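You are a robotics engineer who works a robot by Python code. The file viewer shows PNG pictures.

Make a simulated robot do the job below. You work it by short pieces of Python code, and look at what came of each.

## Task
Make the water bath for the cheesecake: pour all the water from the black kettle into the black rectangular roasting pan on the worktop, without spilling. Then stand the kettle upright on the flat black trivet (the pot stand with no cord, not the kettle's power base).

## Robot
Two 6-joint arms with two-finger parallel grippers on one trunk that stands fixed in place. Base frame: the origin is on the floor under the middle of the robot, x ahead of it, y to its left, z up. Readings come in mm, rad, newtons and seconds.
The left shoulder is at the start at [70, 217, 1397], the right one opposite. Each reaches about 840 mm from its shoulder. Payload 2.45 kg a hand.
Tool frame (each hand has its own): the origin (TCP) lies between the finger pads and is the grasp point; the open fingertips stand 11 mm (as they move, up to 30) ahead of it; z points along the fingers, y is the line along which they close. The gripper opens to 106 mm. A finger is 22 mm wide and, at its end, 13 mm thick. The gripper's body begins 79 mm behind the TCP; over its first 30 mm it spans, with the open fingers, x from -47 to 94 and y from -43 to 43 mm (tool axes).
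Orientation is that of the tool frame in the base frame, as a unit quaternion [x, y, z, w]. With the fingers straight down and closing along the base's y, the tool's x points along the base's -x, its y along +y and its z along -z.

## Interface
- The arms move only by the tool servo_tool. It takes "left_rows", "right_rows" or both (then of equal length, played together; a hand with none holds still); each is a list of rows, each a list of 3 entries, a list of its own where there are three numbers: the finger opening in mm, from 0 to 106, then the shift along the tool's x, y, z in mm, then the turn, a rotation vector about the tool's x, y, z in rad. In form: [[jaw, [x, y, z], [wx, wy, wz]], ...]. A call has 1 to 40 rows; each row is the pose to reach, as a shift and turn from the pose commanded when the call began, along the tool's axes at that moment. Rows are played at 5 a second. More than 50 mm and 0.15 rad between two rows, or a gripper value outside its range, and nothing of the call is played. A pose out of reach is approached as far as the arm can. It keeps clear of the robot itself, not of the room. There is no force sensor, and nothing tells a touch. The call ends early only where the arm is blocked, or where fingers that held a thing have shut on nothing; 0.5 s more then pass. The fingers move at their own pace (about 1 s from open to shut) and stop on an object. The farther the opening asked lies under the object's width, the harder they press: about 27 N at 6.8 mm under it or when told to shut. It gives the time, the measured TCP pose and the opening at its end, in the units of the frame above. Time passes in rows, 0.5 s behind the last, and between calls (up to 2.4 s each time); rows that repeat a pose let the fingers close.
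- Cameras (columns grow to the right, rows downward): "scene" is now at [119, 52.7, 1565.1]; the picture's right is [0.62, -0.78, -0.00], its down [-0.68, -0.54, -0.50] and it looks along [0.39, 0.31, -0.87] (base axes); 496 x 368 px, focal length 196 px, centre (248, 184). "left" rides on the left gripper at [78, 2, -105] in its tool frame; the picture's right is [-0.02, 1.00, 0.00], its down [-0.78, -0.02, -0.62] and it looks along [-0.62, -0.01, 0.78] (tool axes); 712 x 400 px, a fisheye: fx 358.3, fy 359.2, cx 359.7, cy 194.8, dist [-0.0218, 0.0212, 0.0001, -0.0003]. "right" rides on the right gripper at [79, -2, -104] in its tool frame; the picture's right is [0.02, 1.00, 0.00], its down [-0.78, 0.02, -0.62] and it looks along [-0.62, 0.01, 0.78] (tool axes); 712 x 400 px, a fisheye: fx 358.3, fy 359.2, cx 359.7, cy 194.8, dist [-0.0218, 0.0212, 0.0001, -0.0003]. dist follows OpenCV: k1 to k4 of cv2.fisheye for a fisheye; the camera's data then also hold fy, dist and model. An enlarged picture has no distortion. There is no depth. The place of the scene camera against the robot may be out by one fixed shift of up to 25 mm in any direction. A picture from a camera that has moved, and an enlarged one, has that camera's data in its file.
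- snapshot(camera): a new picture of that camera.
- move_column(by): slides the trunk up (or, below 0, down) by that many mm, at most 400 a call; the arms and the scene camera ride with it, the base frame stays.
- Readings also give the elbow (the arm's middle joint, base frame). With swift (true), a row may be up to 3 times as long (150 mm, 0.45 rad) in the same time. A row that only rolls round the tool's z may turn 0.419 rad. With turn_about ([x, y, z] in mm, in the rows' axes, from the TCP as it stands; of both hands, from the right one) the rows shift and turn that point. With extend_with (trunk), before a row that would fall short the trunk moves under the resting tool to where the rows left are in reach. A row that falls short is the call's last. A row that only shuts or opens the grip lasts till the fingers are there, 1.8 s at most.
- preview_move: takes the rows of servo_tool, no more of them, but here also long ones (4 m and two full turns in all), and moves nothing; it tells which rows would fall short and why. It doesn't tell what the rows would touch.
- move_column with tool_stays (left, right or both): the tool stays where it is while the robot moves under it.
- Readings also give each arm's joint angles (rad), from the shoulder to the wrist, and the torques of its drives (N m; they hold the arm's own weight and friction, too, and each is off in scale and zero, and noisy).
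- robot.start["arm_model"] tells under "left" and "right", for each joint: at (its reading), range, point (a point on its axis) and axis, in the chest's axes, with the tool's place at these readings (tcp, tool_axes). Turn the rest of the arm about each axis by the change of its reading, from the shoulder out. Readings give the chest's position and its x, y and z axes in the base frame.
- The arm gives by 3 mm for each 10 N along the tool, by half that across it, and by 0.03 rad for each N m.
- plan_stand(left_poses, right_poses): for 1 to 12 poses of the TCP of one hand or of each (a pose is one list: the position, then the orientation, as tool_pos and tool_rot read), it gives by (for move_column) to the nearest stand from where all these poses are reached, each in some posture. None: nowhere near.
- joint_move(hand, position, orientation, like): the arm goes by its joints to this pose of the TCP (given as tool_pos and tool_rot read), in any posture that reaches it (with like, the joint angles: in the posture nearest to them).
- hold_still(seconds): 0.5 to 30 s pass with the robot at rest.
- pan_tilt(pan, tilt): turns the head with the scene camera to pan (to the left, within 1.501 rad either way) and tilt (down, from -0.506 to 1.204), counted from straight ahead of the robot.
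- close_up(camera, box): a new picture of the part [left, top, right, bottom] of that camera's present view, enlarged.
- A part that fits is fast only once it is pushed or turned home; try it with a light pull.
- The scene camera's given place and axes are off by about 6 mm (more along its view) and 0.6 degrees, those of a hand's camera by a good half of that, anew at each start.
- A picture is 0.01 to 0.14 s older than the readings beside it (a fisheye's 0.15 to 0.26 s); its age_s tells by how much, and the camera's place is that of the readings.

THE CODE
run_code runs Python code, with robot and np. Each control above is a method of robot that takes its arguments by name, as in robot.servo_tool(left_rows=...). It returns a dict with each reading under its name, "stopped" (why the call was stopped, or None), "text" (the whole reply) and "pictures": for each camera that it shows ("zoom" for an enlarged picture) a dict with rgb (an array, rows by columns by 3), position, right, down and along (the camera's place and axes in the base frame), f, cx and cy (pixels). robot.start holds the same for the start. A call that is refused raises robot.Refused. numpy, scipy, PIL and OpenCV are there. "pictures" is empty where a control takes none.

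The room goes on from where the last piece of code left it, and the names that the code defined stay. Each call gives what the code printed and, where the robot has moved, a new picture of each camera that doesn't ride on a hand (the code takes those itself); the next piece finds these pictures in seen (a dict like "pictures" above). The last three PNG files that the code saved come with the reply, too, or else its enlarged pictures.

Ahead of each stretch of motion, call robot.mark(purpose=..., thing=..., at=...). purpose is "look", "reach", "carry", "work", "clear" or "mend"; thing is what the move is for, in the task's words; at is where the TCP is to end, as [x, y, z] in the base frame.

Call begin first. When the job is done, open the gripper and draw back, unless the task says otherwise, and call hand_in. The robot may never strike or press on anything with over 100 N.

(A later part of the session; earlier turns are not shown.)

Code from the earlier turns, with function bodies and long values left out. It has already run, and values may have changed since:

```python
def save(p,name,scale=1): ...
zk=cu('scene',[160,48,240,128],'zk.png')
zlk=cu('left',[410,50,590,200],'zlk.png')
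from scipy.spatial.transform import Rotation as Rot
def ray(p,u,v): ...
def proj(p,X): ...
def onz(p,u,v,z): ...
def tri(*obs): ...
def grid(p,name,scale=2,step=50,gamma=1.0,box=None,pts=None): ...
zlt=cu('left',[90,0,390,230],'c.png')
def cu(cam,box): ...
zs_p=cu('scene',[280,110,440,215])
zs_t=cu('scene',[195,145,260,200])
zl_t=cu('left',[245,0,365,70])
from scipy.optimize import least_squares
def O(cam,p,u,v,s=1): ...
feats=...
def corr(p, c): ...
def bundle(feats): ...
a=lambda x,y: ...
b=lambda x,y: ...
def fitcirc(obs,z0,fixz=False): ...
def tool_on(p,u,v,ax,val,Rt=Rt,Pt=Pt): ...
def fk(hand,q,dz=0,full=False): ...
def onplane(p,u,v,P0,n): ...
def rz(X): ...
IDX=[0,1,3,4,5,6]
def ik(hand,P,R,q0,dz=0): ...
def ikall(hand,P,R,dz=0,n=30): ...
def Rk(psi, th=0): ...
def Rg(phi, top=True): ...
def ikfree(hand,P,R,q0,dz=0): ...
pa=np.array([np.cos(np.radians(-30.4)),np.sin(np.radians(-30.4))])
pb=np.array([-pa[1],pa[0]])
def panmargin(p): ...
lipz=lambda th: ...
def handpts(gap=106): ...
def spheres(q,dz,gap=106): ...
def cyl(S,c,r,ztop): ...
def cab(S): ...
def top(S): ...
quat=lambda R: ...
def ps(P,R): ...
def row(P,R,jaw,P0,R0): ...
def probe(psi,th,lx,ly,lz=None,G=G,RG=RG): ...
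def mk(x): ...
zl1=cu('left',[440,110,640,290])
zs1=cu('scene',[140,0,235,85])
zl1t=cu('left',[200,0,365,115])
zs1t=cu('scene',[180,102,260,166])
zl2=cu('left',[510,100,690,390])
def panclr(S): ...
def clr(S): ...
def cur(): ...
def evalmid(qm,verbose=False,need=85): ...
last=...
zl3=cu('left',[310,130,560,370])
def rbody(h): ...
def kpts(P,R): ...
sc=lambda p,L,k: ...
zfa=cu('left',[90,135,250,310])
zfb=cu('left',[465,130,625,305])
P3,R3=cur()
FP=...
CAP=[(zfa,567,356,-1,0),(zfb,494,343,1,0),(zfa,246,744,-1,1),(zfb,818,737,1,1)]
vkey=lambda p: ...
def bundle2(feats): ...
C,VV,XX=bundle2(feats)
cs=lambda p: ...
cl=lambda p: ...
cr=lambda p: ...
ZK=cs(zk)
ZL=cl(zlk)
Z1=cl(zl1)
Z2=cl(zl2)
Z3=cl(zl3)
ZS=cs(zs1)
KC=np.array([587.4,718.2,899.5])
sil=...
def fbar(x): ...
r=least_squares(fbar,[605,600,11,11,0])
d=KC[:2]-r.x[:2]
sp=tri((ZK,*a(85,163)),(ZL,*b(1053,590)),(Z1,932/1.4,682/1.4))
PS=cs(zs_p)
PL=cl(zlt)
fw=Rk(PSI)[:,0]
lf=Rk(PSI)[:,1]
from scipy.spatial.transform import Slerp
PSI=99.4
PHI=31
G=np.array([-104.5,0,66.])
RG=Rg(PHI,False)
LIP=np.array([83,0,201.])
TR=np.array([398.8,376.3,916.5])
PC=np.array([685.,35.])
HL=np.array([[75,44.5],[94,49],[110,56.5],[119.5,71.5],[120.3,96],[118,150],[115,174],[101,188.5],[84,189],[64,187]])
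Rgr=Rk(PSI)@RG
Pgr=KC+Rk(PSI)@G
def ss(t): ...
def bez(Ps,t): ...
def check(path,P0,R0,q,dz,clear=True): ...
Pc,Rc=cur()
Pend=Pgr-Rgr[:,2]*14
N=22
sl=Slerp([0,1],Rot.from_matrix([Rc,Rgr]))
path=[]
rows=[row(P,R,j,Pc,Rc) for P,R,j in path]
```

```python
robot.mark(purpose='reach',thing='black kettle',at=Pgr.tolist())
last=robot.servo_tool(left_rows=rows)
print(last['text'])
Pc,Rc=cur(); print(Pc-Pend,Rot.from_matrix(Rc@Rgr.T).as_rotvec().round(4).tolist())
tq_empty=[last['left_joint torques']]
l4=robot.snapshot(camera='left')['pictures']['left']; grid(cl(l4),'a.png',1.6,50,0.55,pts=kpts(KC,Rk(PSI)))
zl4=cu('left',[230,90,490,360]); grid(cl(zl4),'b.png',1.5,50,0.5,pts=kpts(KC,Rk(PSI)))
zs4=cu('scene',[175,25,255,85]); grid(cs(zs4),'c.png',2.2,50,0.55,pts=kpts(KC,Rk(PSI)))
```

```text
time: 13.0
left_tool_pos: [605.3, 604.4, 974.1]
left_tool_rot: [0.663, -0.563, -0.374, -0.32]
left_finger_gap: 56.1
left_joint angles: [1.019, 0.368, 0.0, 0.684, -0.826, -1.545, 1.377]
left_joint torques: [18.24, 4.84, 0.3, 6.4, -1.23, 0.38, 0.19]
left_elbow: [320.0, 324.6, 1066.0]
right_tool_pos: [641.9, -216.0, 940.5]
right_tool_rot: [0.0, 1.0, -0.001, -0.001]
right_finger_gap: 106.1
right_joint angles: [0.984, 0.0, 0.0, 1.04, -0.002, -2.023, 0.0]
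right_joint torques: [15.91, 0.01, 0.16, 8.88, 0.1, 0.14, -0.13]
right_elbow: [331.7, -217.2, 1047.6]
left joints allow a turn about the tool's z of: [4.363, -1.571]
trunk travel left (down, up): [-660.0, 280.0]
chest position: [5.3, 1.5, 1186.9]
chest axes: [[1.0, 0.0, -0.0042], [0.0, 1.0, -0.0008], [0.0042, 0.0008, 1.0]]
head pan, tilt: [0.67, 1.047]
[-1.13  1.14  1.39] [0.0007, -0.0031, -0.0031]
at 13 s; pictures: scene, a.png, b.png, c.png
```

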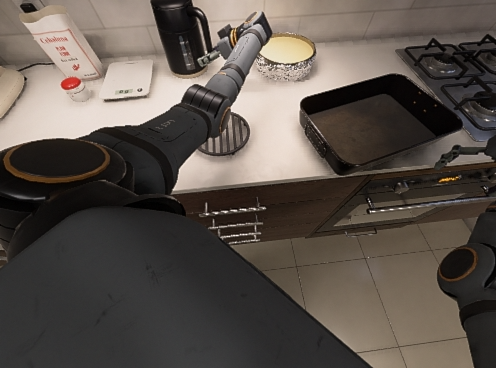

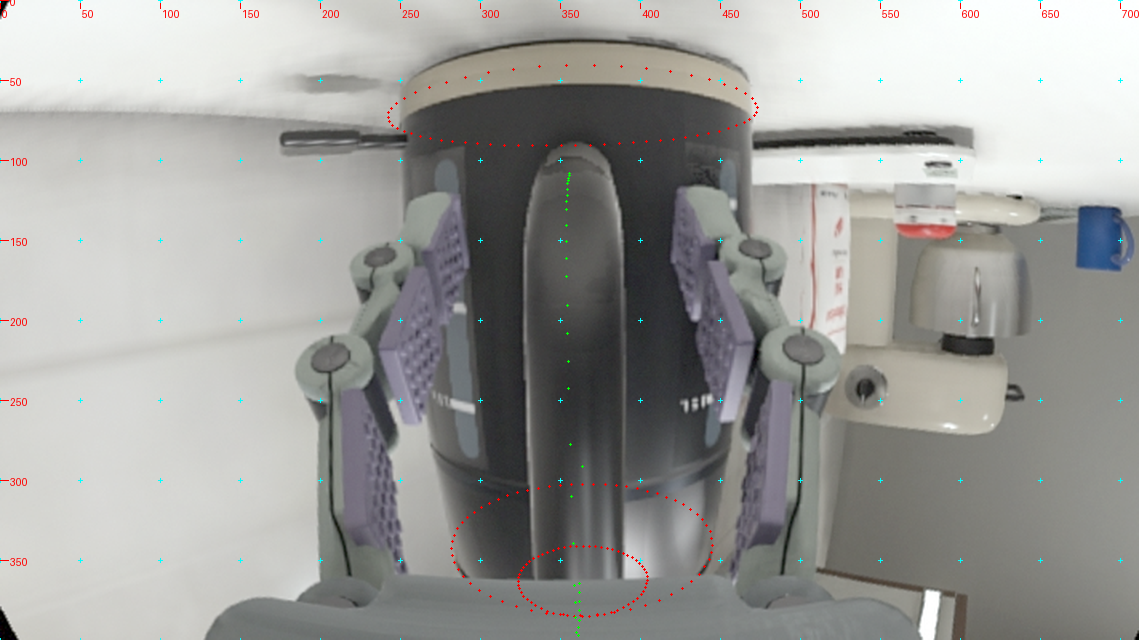

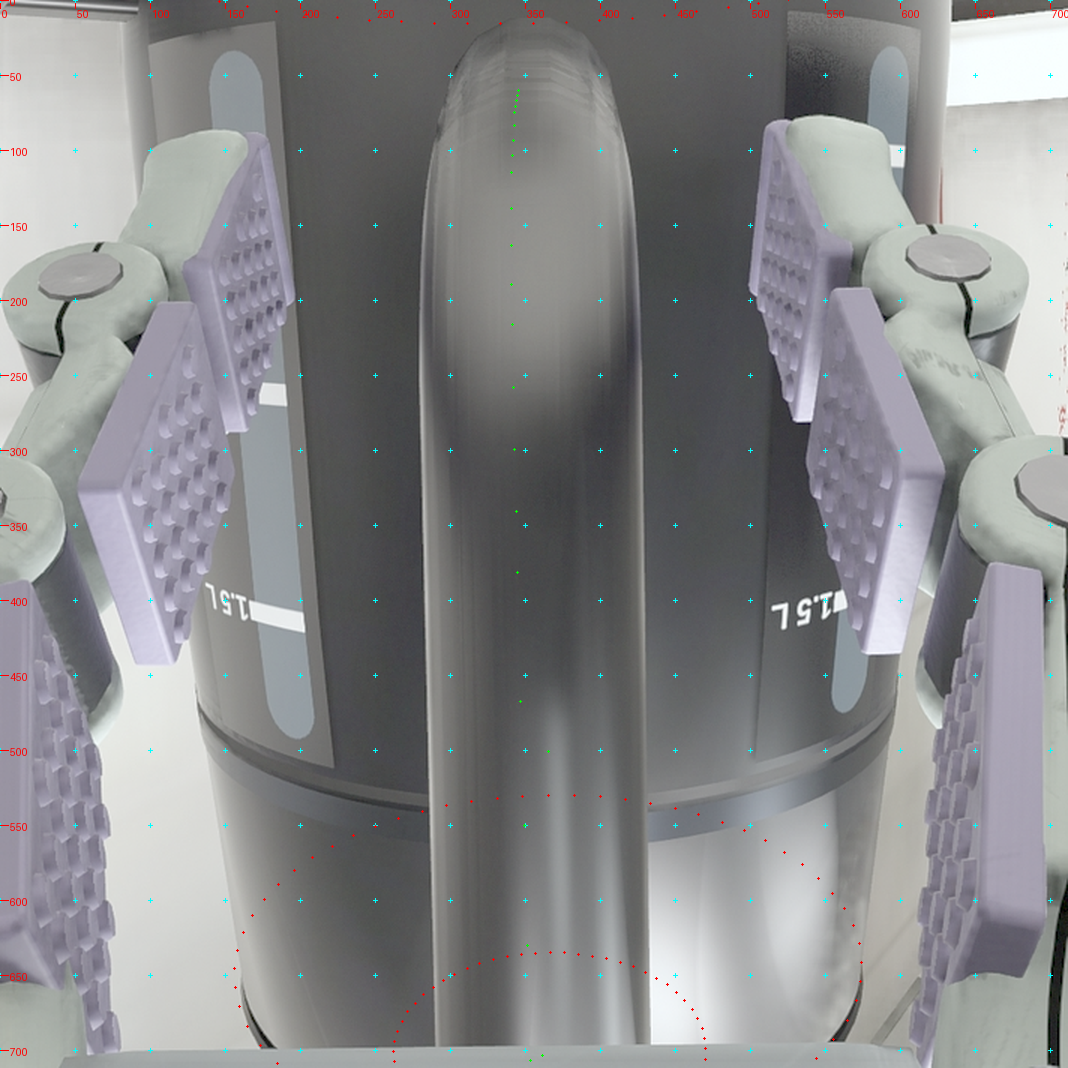

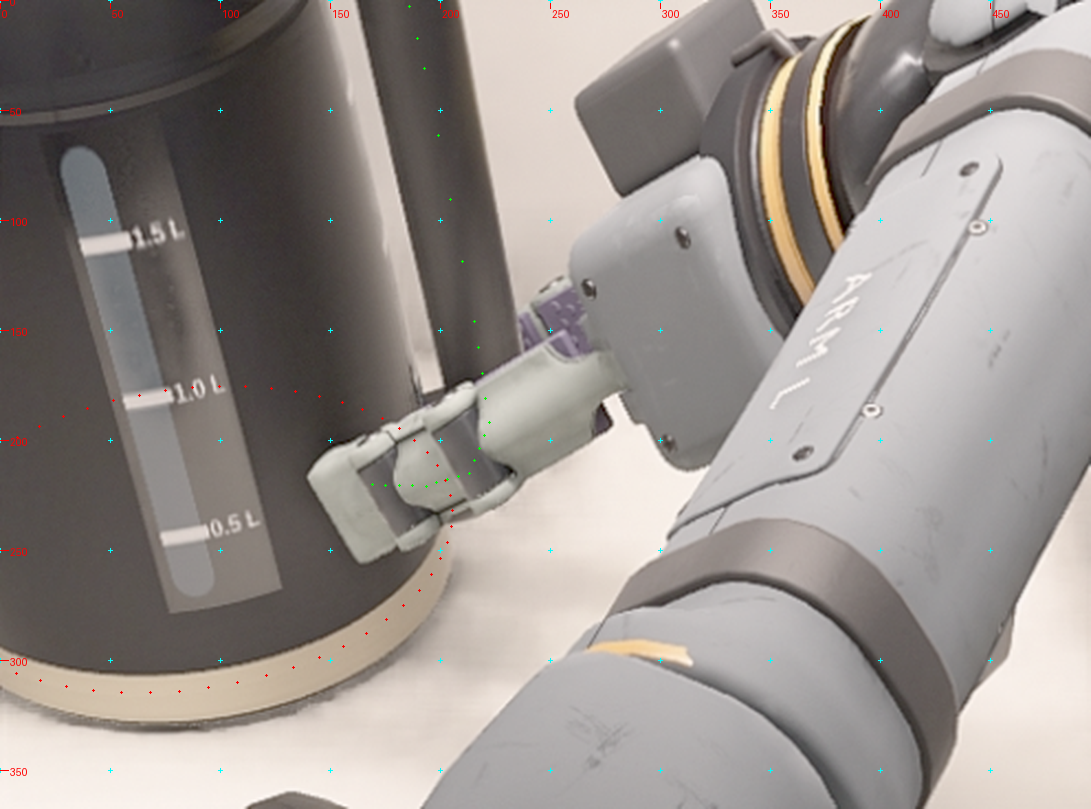

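```python
def rbody(h): return 75.7+(62.2-75.7)*(h-15)/(207-15)
def kpts(P,R):
    an=np.linspace(0,2*np.pi,60,endpoint=False); L=[]
    for r,h in [(75.7,15),(62.2,207),(32,237)]: L+=[[r*np.cos(t),r*np.sin(t),h] for t in an]
    H=[]
    for A,B in zip(HL[:-1],HL[1:]): H+=[[-(A[0]+(B[0]-A[0])*t),0,A[1]+(B[1]-A[1])*t] for t in np.linspace(0,1,5)]
    return [(np.array(L)@R.T+P,(255,0,0)),(np.array(H+[LIP])@R.T+P,(0,255,0))]
kg={k:Rk(PSI).T@(XX[k]-KC) for k in ('g1','g2','g3','g4','m15a','m15b','m10a','m10b')}; print(kg)
kg['g2m']=kg['g2']*[1,-1,1]; kg['g4m']=kg['g4']*[1,-1,1]
def fitk(pts,sil,P0,R0,sr=0.01):
    def f(x):
        R=R0@Rot.from_rotvec(x[3:]).as_matrix(); P=P0+R0@x[:3]; out=list(x[3:]/sr*0.5)
        for p,u,v,k in pts:
            o,d=ray(p,u,v); w=P+R@kg[k]-o; out+=list(w-d*(w@d))
        for p,(u,v) in sil:
            o,d=ray(p,u,v); o=R.T@(o-P); d=R.T@d; t=np.linspace(50,900,1700)[:,None]; Q=o+t*d
            out.append(2*(np.hypot(Q[:,0],Q[:,1])-rbody(Q[:,2])).min())
        return out
    r=least_squares(f,np.zeros(6),x_scale=[1,1,1,.01,.01,.01]); print('fit',r.x[:3],np.degrees(r.x[3:]),'res',np.abs(r.fun[3:]).max())
    return P0+R0@r.x[:3],R0@Rot.from_rotvec(r.x[3:]).as_matrix()
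Z4=cl(zl4)
Pk,Rkk=fitk([(Z4,x/1.5,y/1.5,k) for x,y,k in [(788,11,'g4'),(757,757,'g2'),(835,604,'m15b'),(274,23,'g4m'),(335,768,'g2m')]],sc(Z4,[(122,20),(240,990),(950,20),(863,985)],1.5),KC,Rk(PSI))
print('tcp in kettle',Rkk.T@(Pc-Pk), 'want',G, 'shift in tool',Rc.T@(Pk+Rkk@G-Pc), 'by model',Rc.T@(Pgr-Pc))
for x,y in [(262,135),(295,302)]: print(tool_on(Z4,x/1.5,y/1.5,1,-28,Rc,Pc))
for x,y in [(767,123),(749,293)]: print(tool_on(Z4,x/1.5,y/1.5,1,28,Rc,Pc))
```

```text
{'g1': array([-43.51,  54.76, 142.61]), 'g2': array([-61.94,  33.1 , 142.77]), 'g3': array([-47.02,  59.62,  32.5 ]), 'g4': array([-66.57,  35.55,  31.84]), 'm15a': array([-46.59,  54.34, 119.4 ]), 'm15b': array([-54.8 ,  45.95, 119.25]), 'm10a': array([-47.84,  55.58,  84.71]), 'm10b': array([-56.  ,  46.98,  84.31])}
fit [6.84 1.51 2.12] [ 0.25 -1.08 -0.16] res 1.119501489612177
tcp in kettle [-120.65   -0.6    74.77] want [-104.5    0.    66. ] shift in tool [-1.15  0.67 18.34] by model [ 1.87 -0.87 13.6 ]
[ 13.42 -28.    22.46]
[ -9.49 -28.    24.13]
[ 9.42 28.   30.17]
[-14.77  28.    31.55]
at 13 s; pictures: none, as the robot has not moved
```

```python
S4=cs(zs4)
for k,o in [('g3',(170,613)),('g4',(282,588)),('m10a',(124,402)),('m10b',(172,396)),('m15a',(81,246)),('m15b',(130,240))]: print(k,proj(S4,XX[k])*2.2,o)
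print('caps from hand cam',[tool_on(Z4,x/1.5,y/1.5,0,12.2,Rc,Pc) for x,y in [(80,275),(948,258)]],[tool_on(cl(l4),x/1.6,y/1.6,0,12.3,Rc,Pc) for x,y in [(330,356),(803,348)]])
for Q,o in [((-12.2,40.5,-3),(363,441)),((-12.2,40.7,-35.3),(443,393)),((-10,38,27),(308,477)),((10,38,27),(358,562))]: print(Q,proj(S4,Pc+Rc@np.array(Q))*2.2,o)
print('px per mm along tool z',(proj(S4,Pc+Rc@np.array([0,40,1]))-proj(S4,Pc+Rc@np.array([0,40,0])))*2.2,' y',(proj(S4,Pc+Rc@np.array([0,41,0]))-proj(S4,Pc+Rc@np.array([0,40,0])))*2.2)
```

```text
g3 [[169.62 613.99]] (170, 613)
g4 [[281.47 590.06]] (282, 588)
m10a [[123.83 402.92]] (124, 402)
m10b [[170.64 396.29]] (172, 396)
m15a [[ 80.36 247.64]] (81, 246)
m15b [[128.79 240.48]] (130, 240)
caps from hand cam [array([ 12.2 , -41.07,  -2.85]), array([12.2 , 39.48, -3.6 ])] [array([ 12.3 , -41.99, -34.4 ]), array([ 12.3 ,  40.11, -34.83])]
(-12.2, 40.5, -3) [[358.47 433.  ]] (363, 441)
(-12.2, 40.7, -35.3) [[435.83 391.11]] (443, 393)
(-10, 38, 27) [[301.65 473.77]] (308, 477)
(10, 38, 27) [[349.   551.65]] (358, 562)
px per mm along tool z [[-2.32  1.2 ]]  y [[-2.29  1.99]]
at 13 s; pictures: none, as the robot has not moved
```

```python
robot.mark(purpose='reach',thing='black kettle',at=(Pc+Rc@[0,0.5,16]).tolist())
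rows=[[j,[0,0.5*u,16*u],[0,0,0]] for j,u in [(50,0.3),(44,0.7),(38,0.95),(32,1),(0,1),(0,1),(0,1)]]
last=robot.servo_tool(left_rows=rows)
print(last['text'])
Pc,Rc=cur(); Pg0,Rg0=Pc,Rc
l5=robot.snapshot(camera='left')['pictures']['left']; grid(cl(l5),'a.png',1.6,50,0.55,pts=kpts(KC,Rk(PSI)))
zl5=cu('left',[190,10,530,360]); grid(cl(zl5),'b.png',1.5,50,0.5,pts=kpts(KC,Rk(PSI)))
zs5=cu('scene',[145,0,255,85]); grid(cs(zs5),'c.png',2.2,50,0.55,pts=kpts(KC,Rk(PSI)))
```

```text
time: 15.3
left_tool_pos: [602.3, 618.3, 966.0]
left_tool_rot: [0.664, -0.562, -0.375, -0.32]
left_finger_gap: 22.1
left_joint angles: [1.038, 0.384, 0.0, 0.618, -0.824, -1.499, 1.401]
left_joint torques: [19.32, 4.11, 0.25, 7.14, -1.4, 0.97, 0.17]
left_elbow: [323.1, 325.6, 1073.0]
right_tool_pos: [641.7, -215.9, 940.6]
right_tool_rot: [0.0, 1.0, -0.001, -0.001]
right_finger_gap: 106.1
right_joint angles: [0.984, 0.0, 0.0, 1.038, -0.002, -2.021, 0.0]
right_joint torques: [17.08, 1.21, 0.35, 8.48, 0.09, 0.19, -0.09]
right_elbow: [331.7, -217.2, 1047.6]
left joints allow a turn about the tool's z of: [4.363, -1.571]
trunk travel left (down, up): [-660.0, 280.0]
chest position: [5.0, 1.5, 1186.9]
chest axes: [[1.0, 0.0001, -0.0039], [-0.0001, 1.0, -0.0009], [0.0039, 0.0009, 1.0]]
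head pan, tilt: [0.67, 1.047]
at 15 s; pictures: scene, a.png, b.png, c.png
```

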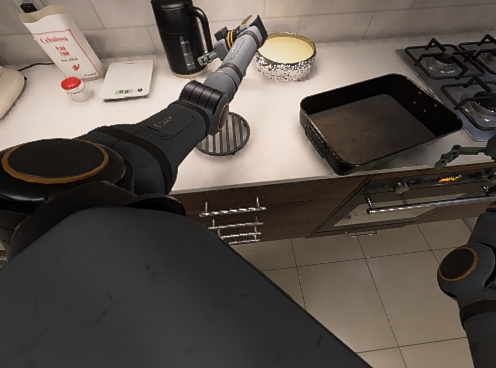

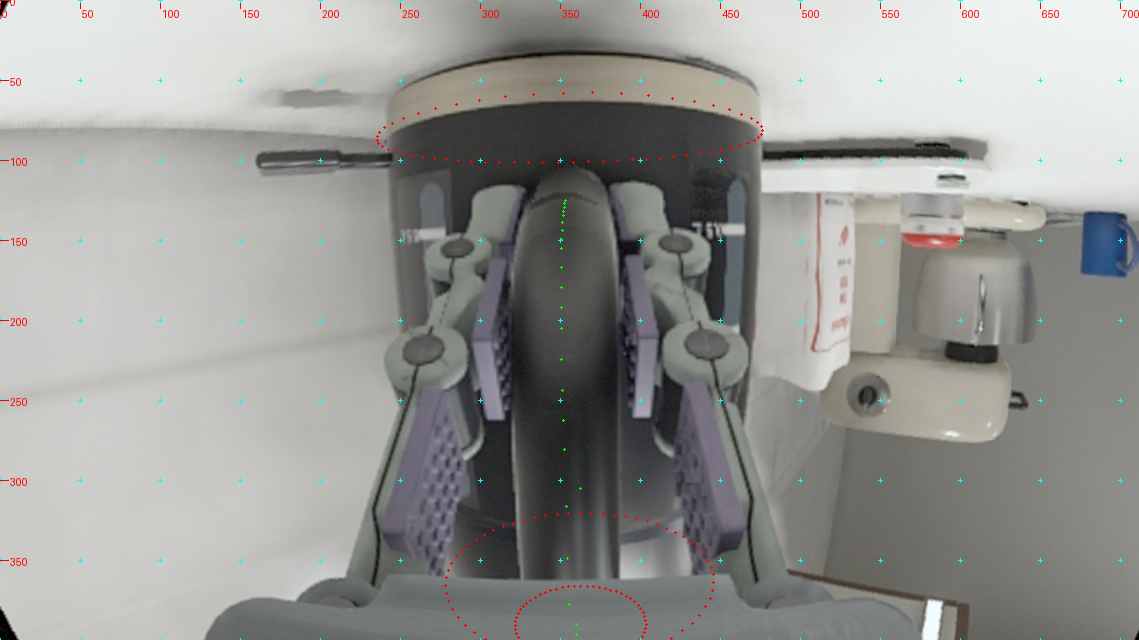

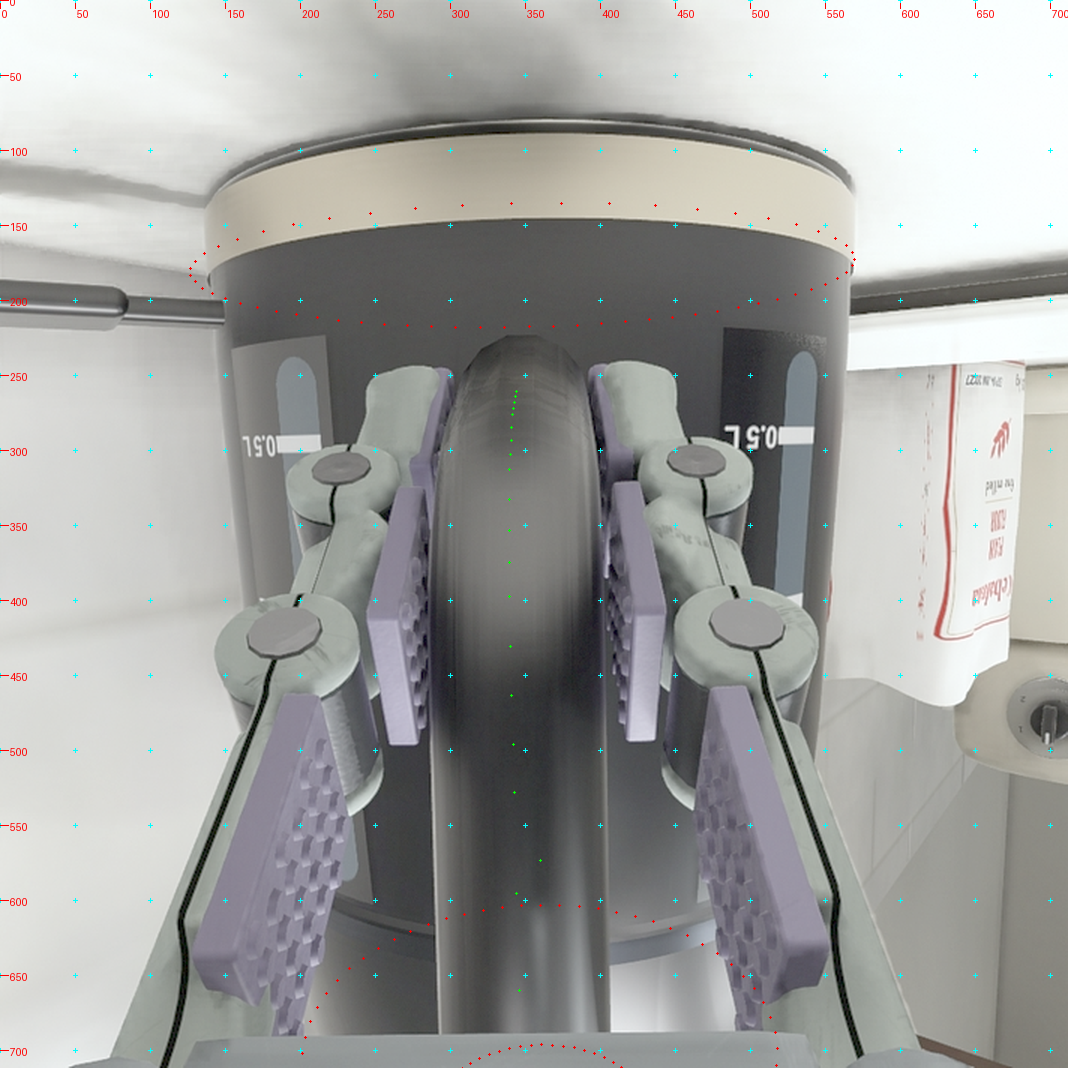

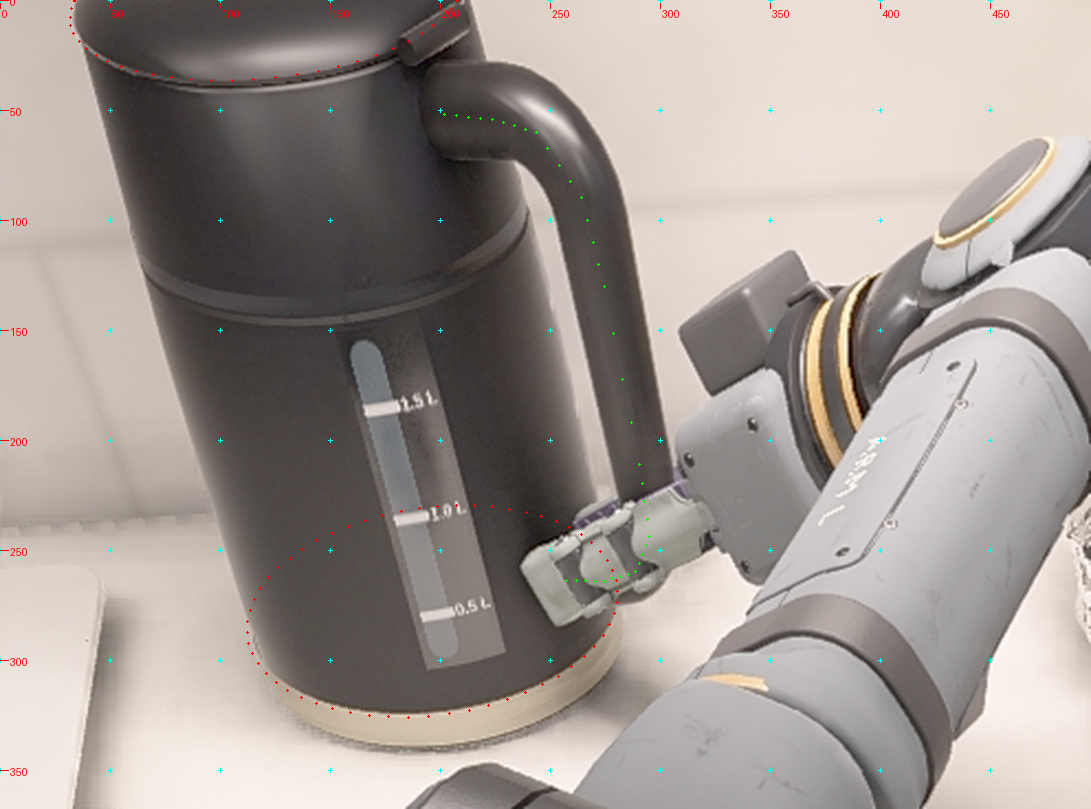

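```python
robot.mark(purpose='carry',thing='black kettle',at=[630,320,1090])
path=[(Pc+np.array([-6*u*u,-8*u*u,36*u]),Rc,0) for u in ss(np.arange(1,9)/8)]
last=robot.servo_tool(left_rows=[row(P,R,j,Pc,Rc) for P,R,j in path])
Pcmd,Rcmd=path[-1][:2]
print(last['text'])
Pc,Rc=cur(); print('dev',Pc-Pcmd,np.degrees(Rot.from_matrix(Rcmd.T@Rc).as_rotvec()))
l6=robot.snapshot(camera='left')['pictures']['left']; grid(cl(l6),'a.png',1.6,50,0.55)
zl6=cu('left',[190,10,530,360]); grid(cl(zl6),'b.png',1.5,50,0.5)
zs6=cu('scene',[145,0,255,85]); grid(cs(zs6),'c.png',2.2,50,0.55,pts=kpts(KC+Pcmd-Pg0,Rk(PSI)))
```

```text
time: 17.3
left_tool_pos: [596.8, 612.1, 999.9]
left_tool_rot: [0.665, -0.564, -0.371, -0.32]
left_finger_gap: 22.1
left_joint angles: [0.995, 0.398, 0.0, 0.808, -0.794, -1.6, 1.295]
left_joint torques: [20.63, 6.43, 0.09, 9.18, -2.5, 0.43, 0.08]
left_elbow: [315.1, 332.3, 1061.6]
right_tool_pos: [641.6, -214.4, 941.3]
right_tool_rot: [0.0, 1.0, -0.001, -0.002]
right_finger_gap: 106.1
right_joint angles: [0.983, 0.002, 0.0, 1.044, 0.0, -2.025, 0.0]
right_joint torques: [16.92, 0.59, 1.13, 8.92, 0.02, 0.08, -0.06]
right_elbow: [334.9, -214.8, 1044.4]
left joints allow a turn about the tool's z of: [4.189, -1.571]
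trunk travel left (down, up): [-660.0, 280.0]
chest position: [5.9, 2.2, 1186.9]
chest axes: [[1.0, 0.0, -0.0053], [0.0, 1.0, -0.0024], [0.0053, 0.0024, 1.0]]
head pan, tilt: [0.67, 1.047]
dev [ 0.5  1.8 -2.1] [ 0.31  0.42 -0.06]
at 17 s; pictures: scene, a.png, b.png, c.png
```

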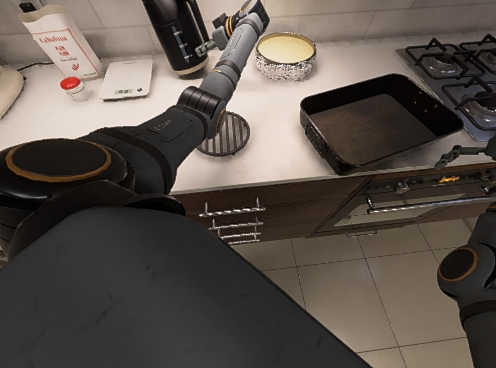

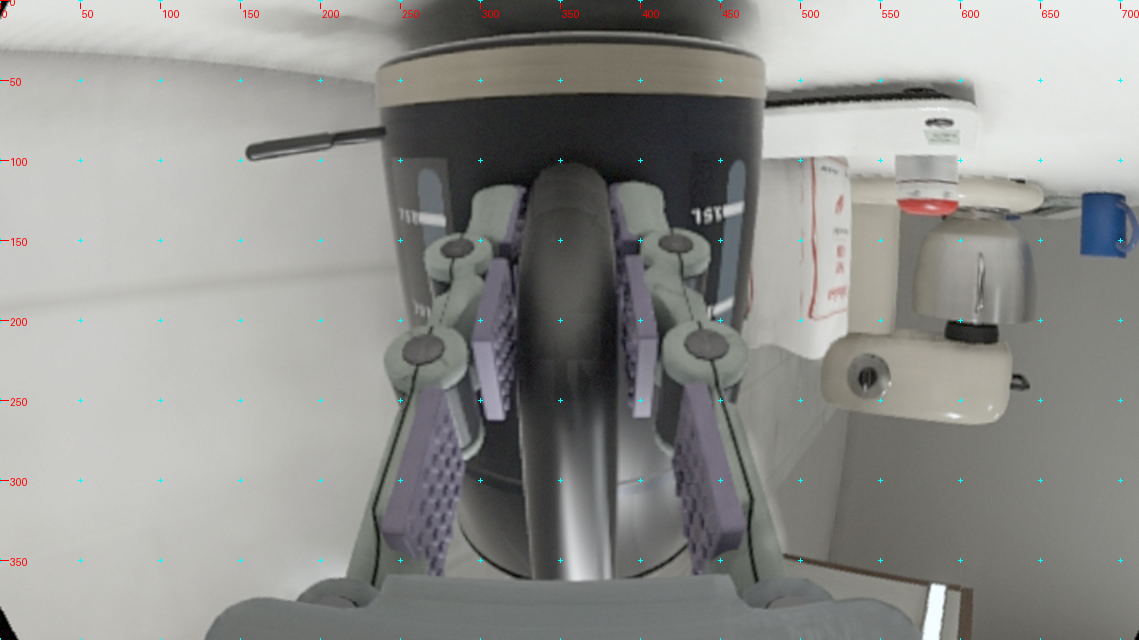

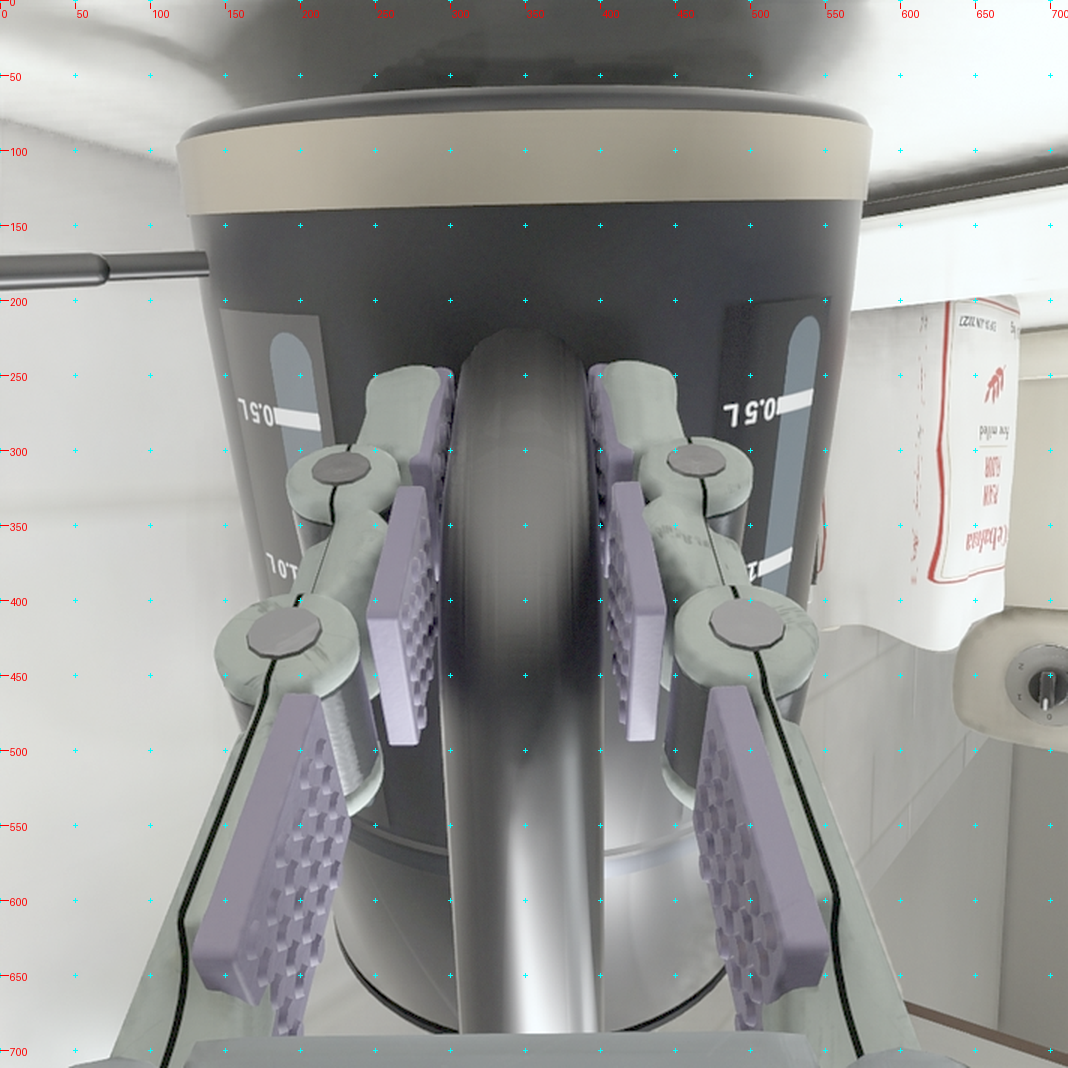

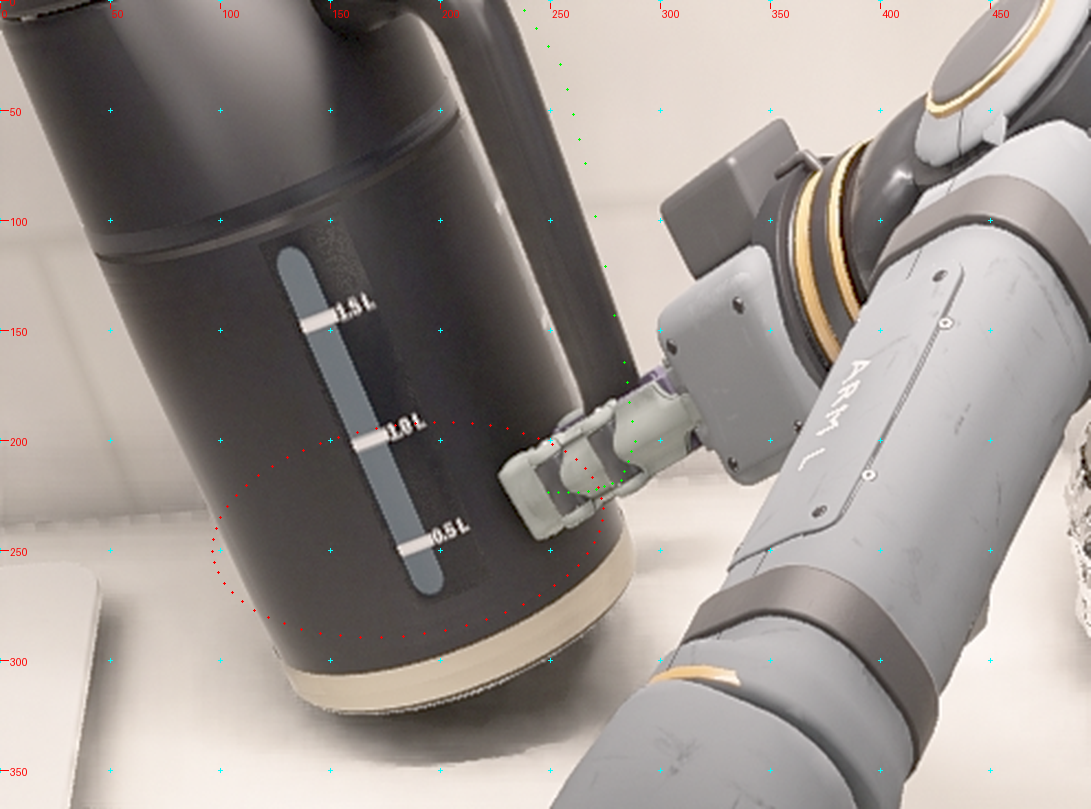

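```python
kg['g3m']=kg['g3']*[1,-1,1]; kg['g1m']=kg['g1']*[1,-1,1]
Z5=cl(zl5);Z6=cl(zl6);S5=corr(zs5,C['s']+VV[vkey(zs1)]);S6=corr(zs6,C['s']+VV[vkey(zs1)])
pp=lambda p,L,k:[(p,x/k,y/k,n) for x,y,n in L]
P5,R5=fitk(pp(Z5,[(723,328,'g4'),(826,336,'g3'),(326,336,'g4m'),(232,349,'g3m')],1.5)+pp(S5,[(427,670,'g3'),(505,652,'g4'),(363,411,'m15a'),(397,406,'m15b'),(394,521,'m10a'),(427,516,'m10b')],2.2),sc(Z5,[(222,300),(250,680),(851,300),(820,700)],1.5),KC,Rk(PSI),0.02)
P6,R6=fitk(pp(Z6,[(730,307,'g4'),(831,297,'g3'),(318,316,'g4m'),(220,309,'g3m'),(792,555,'m10a'),(760,568,'m10b')],1.5)+pp(S6,[(302,327,'m15a'),(336,316,'m15b'),(353,446,'m10a'),(386,433,'m10b')],2.2),sc(Z6,[(200,240),(262,560),(863,230),(815,540)],1.5),KC+[0,0,15],Rk(PSI,12),0.3)
Pg1,Rg1=Pc,Rc
for Pk,Rkk,Ph,Rh in [(P5,R5,Pg0,Rg0),(P6,R6,Pg1,Rg1)]:
    print('kettle',Pk,Rot.from_matrix(Rkk).as_euler('ZYX',degrees=True),'front edge',Pk+Rkk@[73,0,0])
    print(' tcp',Rkk.T@(Ph-Pk),'phi',np.degrees(np.arcsin(-(Rkk.T@Rh)[2,2])))
    for Q in [(-11,0,29.7),(11,0,29.7),(-11,0,3),(11,0,3),(-11,0,-29),(11,0,-29)]:
        w=Rkk.T@(Ph+Rh@np.array(Q)-Pk); print('  ',Q,w,'gap %.1f'%(np.hypot(w[0],11)-rbody(w[2])))
# pivot in tool frame
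A=(Rg1.T@R6)@(Rg0.T@R5).T; t=Rg1.T@(P6-Pg1)-A@(Rg0.T@(P5-Pg0))
print('pivot x,z',np.linalg.solve((np.eye(3)-A)[np.ix_([0,2],[0,2])],t[[0,2]]))
```

```text
fit [5.34 2.84 2.67] [ 0.53 -2.53  2.58] res 3.7389986061583897
fit [-11.81   7.39   1.24] [-0.06 -1.47  1.95] res 1.8151348869295134
kettle [583.73 723.   902.17] [101.97  -2.54   0.48] front edge [568.61 794.35 905.4 ]
 tcp [-103.35    4.11   68.44] phi 33.43105823582364
   (-11, 0, 29.7) [-72.54   2.63  61.26] gap 0.9
   (11, 0, 29.7) [-84.66   2.92  42.9 ] gap 11.6
   (-11, 0, 3) [-94.79   3.83  75.97] gap 24.0
   (11, 0, 3) [-106.91    4.12   57.61] gap 34.8
   (-11, 0, -29) [-121.45    5.26   93.6 ] gap 51.8
   (11, 0, -29) [-133.57    5.55   75.24] gap 62.6
kettle [581.95 705.85 918.17] [101.38  10.52   0.33] front edge [567.78 776.21 904.84]
 tcp [-108.17    4.31   63.02] phi 20.81321415521027
   (-11, 0, 29.7) [-76.52   3.06  62.75] gap 5.0
   (11, 0, 29.7) [-84.34   3.26  42.18] gap 11.3
   (-11, 0, 3) [-101.46    4.1    72.23] gap 30.4
   (11, 0, 3) [-109.28    4.29   51.67] gap 36.7
   (-11, 0, -29) [-131.35    5.34   83.6 ] gap 60.9
   (11, 0, -29) [-139.16    5.53   63.04] gap 67.3
pivot x,z [ 8.29 31.97]
at 17 s; pictures: none, as the robot has not moved
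```

```python
zl7=cu('left',[275,95,435,285]); grid(cl(zl7),'a.png',1.6,50,0.45)
print(zl5['f'],zl7['f'])
for Z,Pk,Rkk,L in [(Z5,KC,Rk(PSI),[(431,604,620),(436,609,900)]),(Z4,KC,Rk(PSI),[(421,641,400),(433,650,950)])]:
    for x1,x2,y in L:
        A_=onplane(Z,x1/1.5,y/1.5,Pk-119.5*fw,fw); B_=onplane(Z,x2/1.5,y/1.5,Pk-119.5*fw,fw); print(np.linalg.norm(A_-B_),A_[2]-KC[2])
print([tool_on(Z6,x/1.5,y/1.5,0,12.2,Rg1,Pg1) for x,y in [(341,466),(696,461),(284,632),(747,622)]])
print([tool_on(Z6,x/1.5,y/1.5,0,10.8,Rg1,Pg1) for x,y in [(451,370),(590,367),(424,489),(613,484),(398,617),(637,613)]])
```

```text
609.0 1285.2
20.985463445758352 74.23939804165832
21.893749871383974 110.29579187287607
21.512325099778014 78.73466725256287
22.514346116477654 136.37858542481194
[array([ 12.2 , -24.97,   1.4 ]), array([12.2 , 22.56,  0.39]), array([ 12.2 , -25.65, -31.53]), array([ 12.2 ,  23.49, -31.57])]
[array([ 10.8 , -12.39,  31.9 ]), array([10.8 , 10.02, 31.61]), array([ 10.8 , -13.54,  -2.58]), array([10.8 , 11.38, -2.51]), array([ 10.8 , -14.05, -27.94]), array([ 10.8 ,  12.26, -28.17])]
at 17 s; pictures: a.png
```

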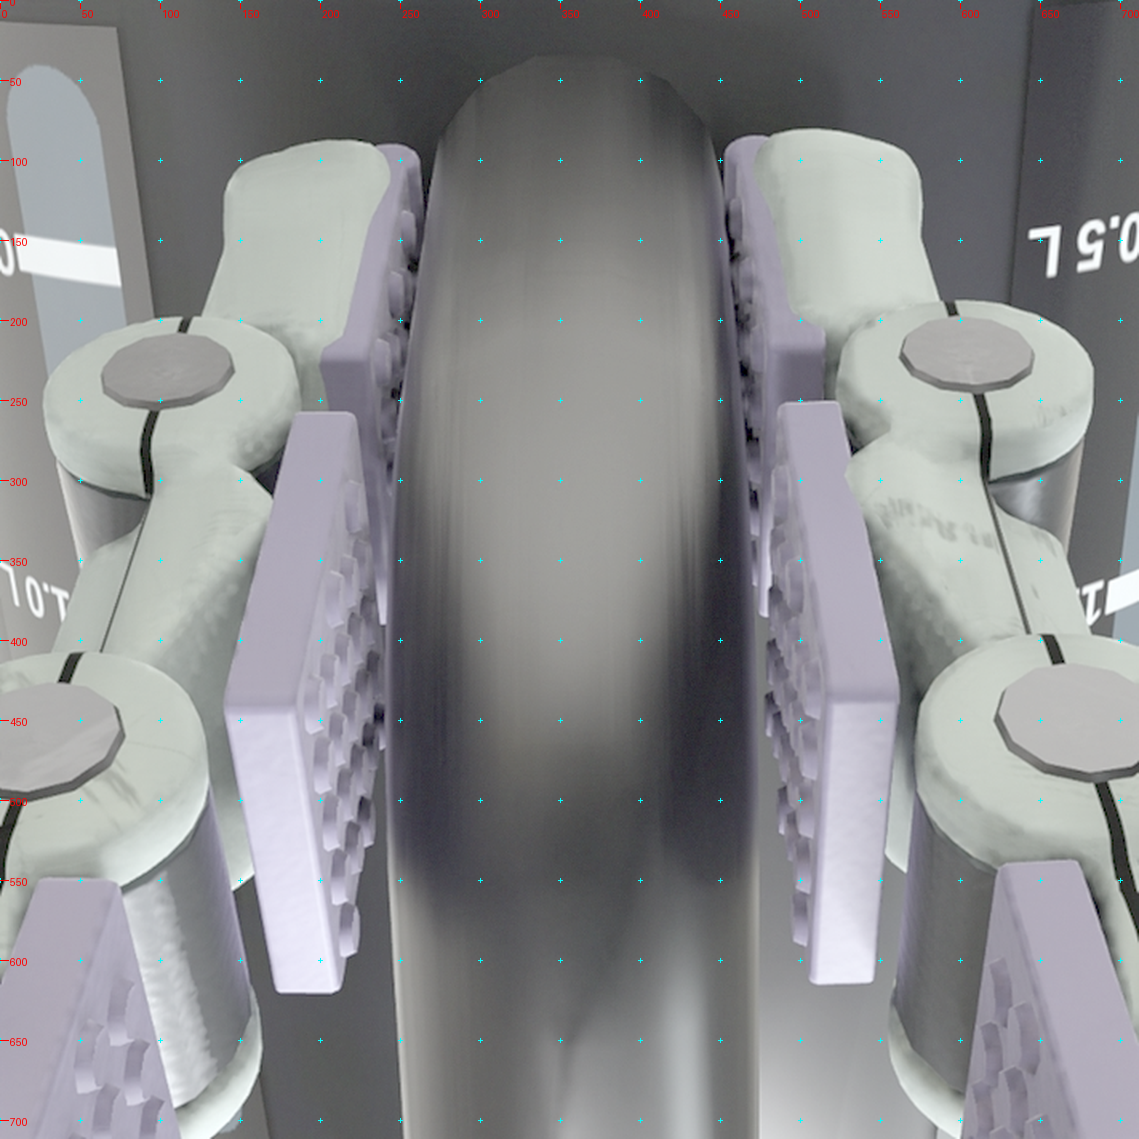

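```python
def Rside(gam,roll=2.5):
    g=np.radians(gam); z=np.array([0,-np.cos(g),-np.sin(g)]); x=np.array([0,np.sin(g),-np.cos(g)])
    return Rot.from_euler('Y',roll,degrees=True).as_matrix()@np.stack([x,np.cross(z,x),z],1)
GAM=30; RB=Rside(GAM); GB=np.array([-118,0,146.])-RB[:,2]*6
print(RB,GB)
KC2=np.array([585,702,899.5]); PSI2=100.5
print('grasp',ikall('left',KC2+Rk(PSI2)@GB,Rk(PSI2)@RB,-211))
for dz in (-100,0,50):
    for psi in (0,20,40,60,80,100,120):
        print('place',dz,psi,[q[IDX] for q in ikall('left',TR+Rk(psi)@GB,Rk(psi)@RB,dz,20) if q[1]<1.5])
lipz=lambda th:np.interp(th,[0,20,30,45,60,75,85,125],[1196,1184,1168,1128,1084,1036,1012,1002])
for dz in (-100,0,50):
  for psi in (15,25,35,45):
    q=np.array([0.5,0.1,0,1.6,1.0,-1.5,-1.0]); out=[]
    for th in (0,30,60,90,118):
        R=Rk(psi,th); q,e=ikfree('left',np.array([625,55,lipz(th)])+R@(GB-LIP),R@RB,q,dz); out.append(np.r_[q[IDX],e])
    print(dz,psi); print(np.array(out))
```

```text
[[-0.04  1.   -0.02]
 [ 0.5   0.   -0.87]
 [-0.87 -0.04 -0.5 ]] [-117.87    5.2   149.  ]
grasp []
place -100 0 []
place -100 20 []
place -100 40 []
place -100 60 []
place -100 80 []
place -100 100 []
place -100 120 []
place 0 0 []
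place 0 20 []
place 0 40 []
place 0 60 []
place 0 80 []
place 0 100 [array([-0.69,  0.2 ,  2.42, -0.24, -0.74,  0.5 ])]
place 0 120 [array([-0.45, -0.32,  2.28, -0.64, -0.8 ,  0.45]), array([-0.45, -0.32,  2.28,  2.5 ,  0.8 , -2.69])]
place 50 0 []
place 50 20 []
place 50 40 []
place 50 60 []
place 50 80 [array([-0.93,  0.88,  2.29, -0.53, -0.38,  1.26])]
place 50 100 [array([-0.68,  0.13,  2.27, -0.27, -0.58,  0.49])]
place 50 120 [array([-0.47, -0.23,  2.13,  2.42,  0.71, -2.49]), array([-0.47, -0.23,  2.13, -0.72, -0.71,  0.65])]
-100 15
[[ 0.22 -0.22  2.26  0.86 -1.96 -0.71  0.01]
 [ 0.53 -0.07  2.07  1.3  -1.99  0.03  0.  ]
 [ 0.66  0.04  1.68  1.59 -1.88  0.31  0.  ]
 [ 0.87  0.08  1.03  1.75 -1.85  0.39  0.  ]
 [ 1.42  0.1   0.19  1.77 -1.85  0.25 27.21]]
-100 25
[[ 0.11 -0.73  2.3   0.26 -1.99 -1.03  0.  ]
 [ 0.47 -0.32  2.15  0.93 -2.03 -0.01  0.  ]
 [ 0.58 -0.03  1.81  1.41 -1.77  0.38  0.01]
 [ 0.73  0.09  1.27  1.71 -1.67  0.48  0.02]
 [ 1.23  0.12  0.19  1.85 -1.74  0.36  3.5 ]]
-100 35
[[ -0.25  -1.5    2.32  -0.65  -1.51  -1.98 140.18]
 [  0.39  -0.67   2.18   0.43  -2.04  -0.21   0.  ]
 [  0.52  -0.15   1.92   1.18  -1.71   0.43   0.  ]
 [  0.62   0.08   1.47   1.63  -1.49   0.56   0.  ]
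 [  0.84   0.15   0.89   1.92  -1.48   0.62   0.  ]]
-100 45
[[ -0.91  -1.5    2.25  -0.88  -0.31  -6.   531.88]
 [  0.25  -1.1    2.17  -0.1   -1.86  -6.   164.74]
 [  0.46  -0.31   1.99   0.9   -1.67  -5.85   0.  ]
 [  0.52   0.05   1.64   1.49  -1.34  -5.65   0.  ]
 [  0.66   0.17   1.2    1.89  -1.25  -5.58   0.01]]
0 15
[[-0.   -0.18  2.15  0.85 -1.75 -0.97  0.  ]
 [ 0.28 -0.06  2.03  1.2  -1.91 -0.27  0.  ]
 [ 0.48  0.04  1.61  1.51 -1.87  0.06  0.  ]
 [ 0.82  0.07  0.82  1.66 -1.88  0.11  0.  ]
 [ 1.24  0.1   0.19  1.75 -1.81  0.14 48.2 ]]
0 25
[[-0.1  -0.54  2.19  0.46 -1.72 -1.11  0.  ]
 [ 0.2  -0.3   2.11  0.88 -1.9  -0.29  0.  ]
 [ 0.39 -0.03  1.75  1.37 -1.73  0.12  0.  ]
 [ 0.65  0.08  1.1   1.68 -1.69  0.22  0.  ]
 [ 1.26  0.12  0.19  1.79 -1.76  0.05 22.09]]
0 35
[[-0.25 -1.01  2.18  0.07 -1.56 -1.4   0.01]
 [ 0.12 -0.61  2.15  0.49 -1.86 -0.43  0.  ]
 [ 0.32 -0.13  1.85  1.17 -1.62  0.17  0.  ]
 [ 0.51  0.07  1.32  1.64 -1.5   0.29  0.  ]
 [ 0.92  0.13  0.45  1.91 -1.59  0.27  0.  ]]
0 45
[[ -0.68  -1.5    2.19  -0.36  -1.24  -2.31 204.08]
 [  0.    -0.98   2.13   0.1   -1.7   -0.66   0.01]
 [  0.25  -0.28   1.92   0.94  -1.54   0.19   0.  ]
 [  0.4    0.04   1.49   1.55  -1.32   0.36   0.  ]
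 [  0.63   0.15   0.94   1.95  -1.34   0.42   0.02]]
50 15
[[ -0.07  -0.15   2.05   0.87  -1.64  -1.09   0.  ]
 [  0.18  -0.06   1.97   1.16  -1.86  -0.41   0.  ]
 [  0.42   0.04   1.54   1.46  -1.85  -0.08   0.  ]
 [  0.86   0.07   0.59   1.6   -1.89  -0.08   0.  ]
 [  1.01   0.11   0.2    1.76  -1.75   0.18 143.57]]
50 25
[[-0.16 -0.44  2.1   0.56 -1.58 -1.16  0.02]
 [ 0.11 -0.27  2.05  0.88 -1.81 -0.42  0.  ]
 [ 0.33 -0.02  1.67  1.35 -1.7  -0.01  0.  ]
 [ 0.64  0.07  0.95  1.66 -1.7   0.07  0.  ]
 [ 1.22  0.12  0.19  1.77 -1.72 -0.05 36.73]]
50 35
[[-0.26 -0.79  2.09  0.26 -1.44 -1.31  0.  ]
 [ 0.03 -0.54  2.09  0.56 -1.74 -0.51  0.  ]
 [ 0.25 -0.12  1.77  1.18 -1.57  0.04  0.  ]
 [ 0.49  0.07  1.19  1.64 -1.51  0.15  0.  ]
 [ 0.98  0.12  0.19  1.89 -1.61  0.08 39.74]]
50 45
[[-0.38 -1.12  2.03  0.06 -1.2  -1.48  0.  ]
 [-0.06 -0.84  2.07  0.24 -1.59 -0.65  0.  ]
 [ 0.18 -0.25  1.84  0.98 -1.46  0.06  0.  ]
 [ 0.37  0.04  1.37  1.59 -1.32  0.21  0.  ]
 [ 0.68  0.13  0.7   1.97 -1.41  0.24  0.  ]]
at 17 s; pictures: none, as the robot has not moved
```

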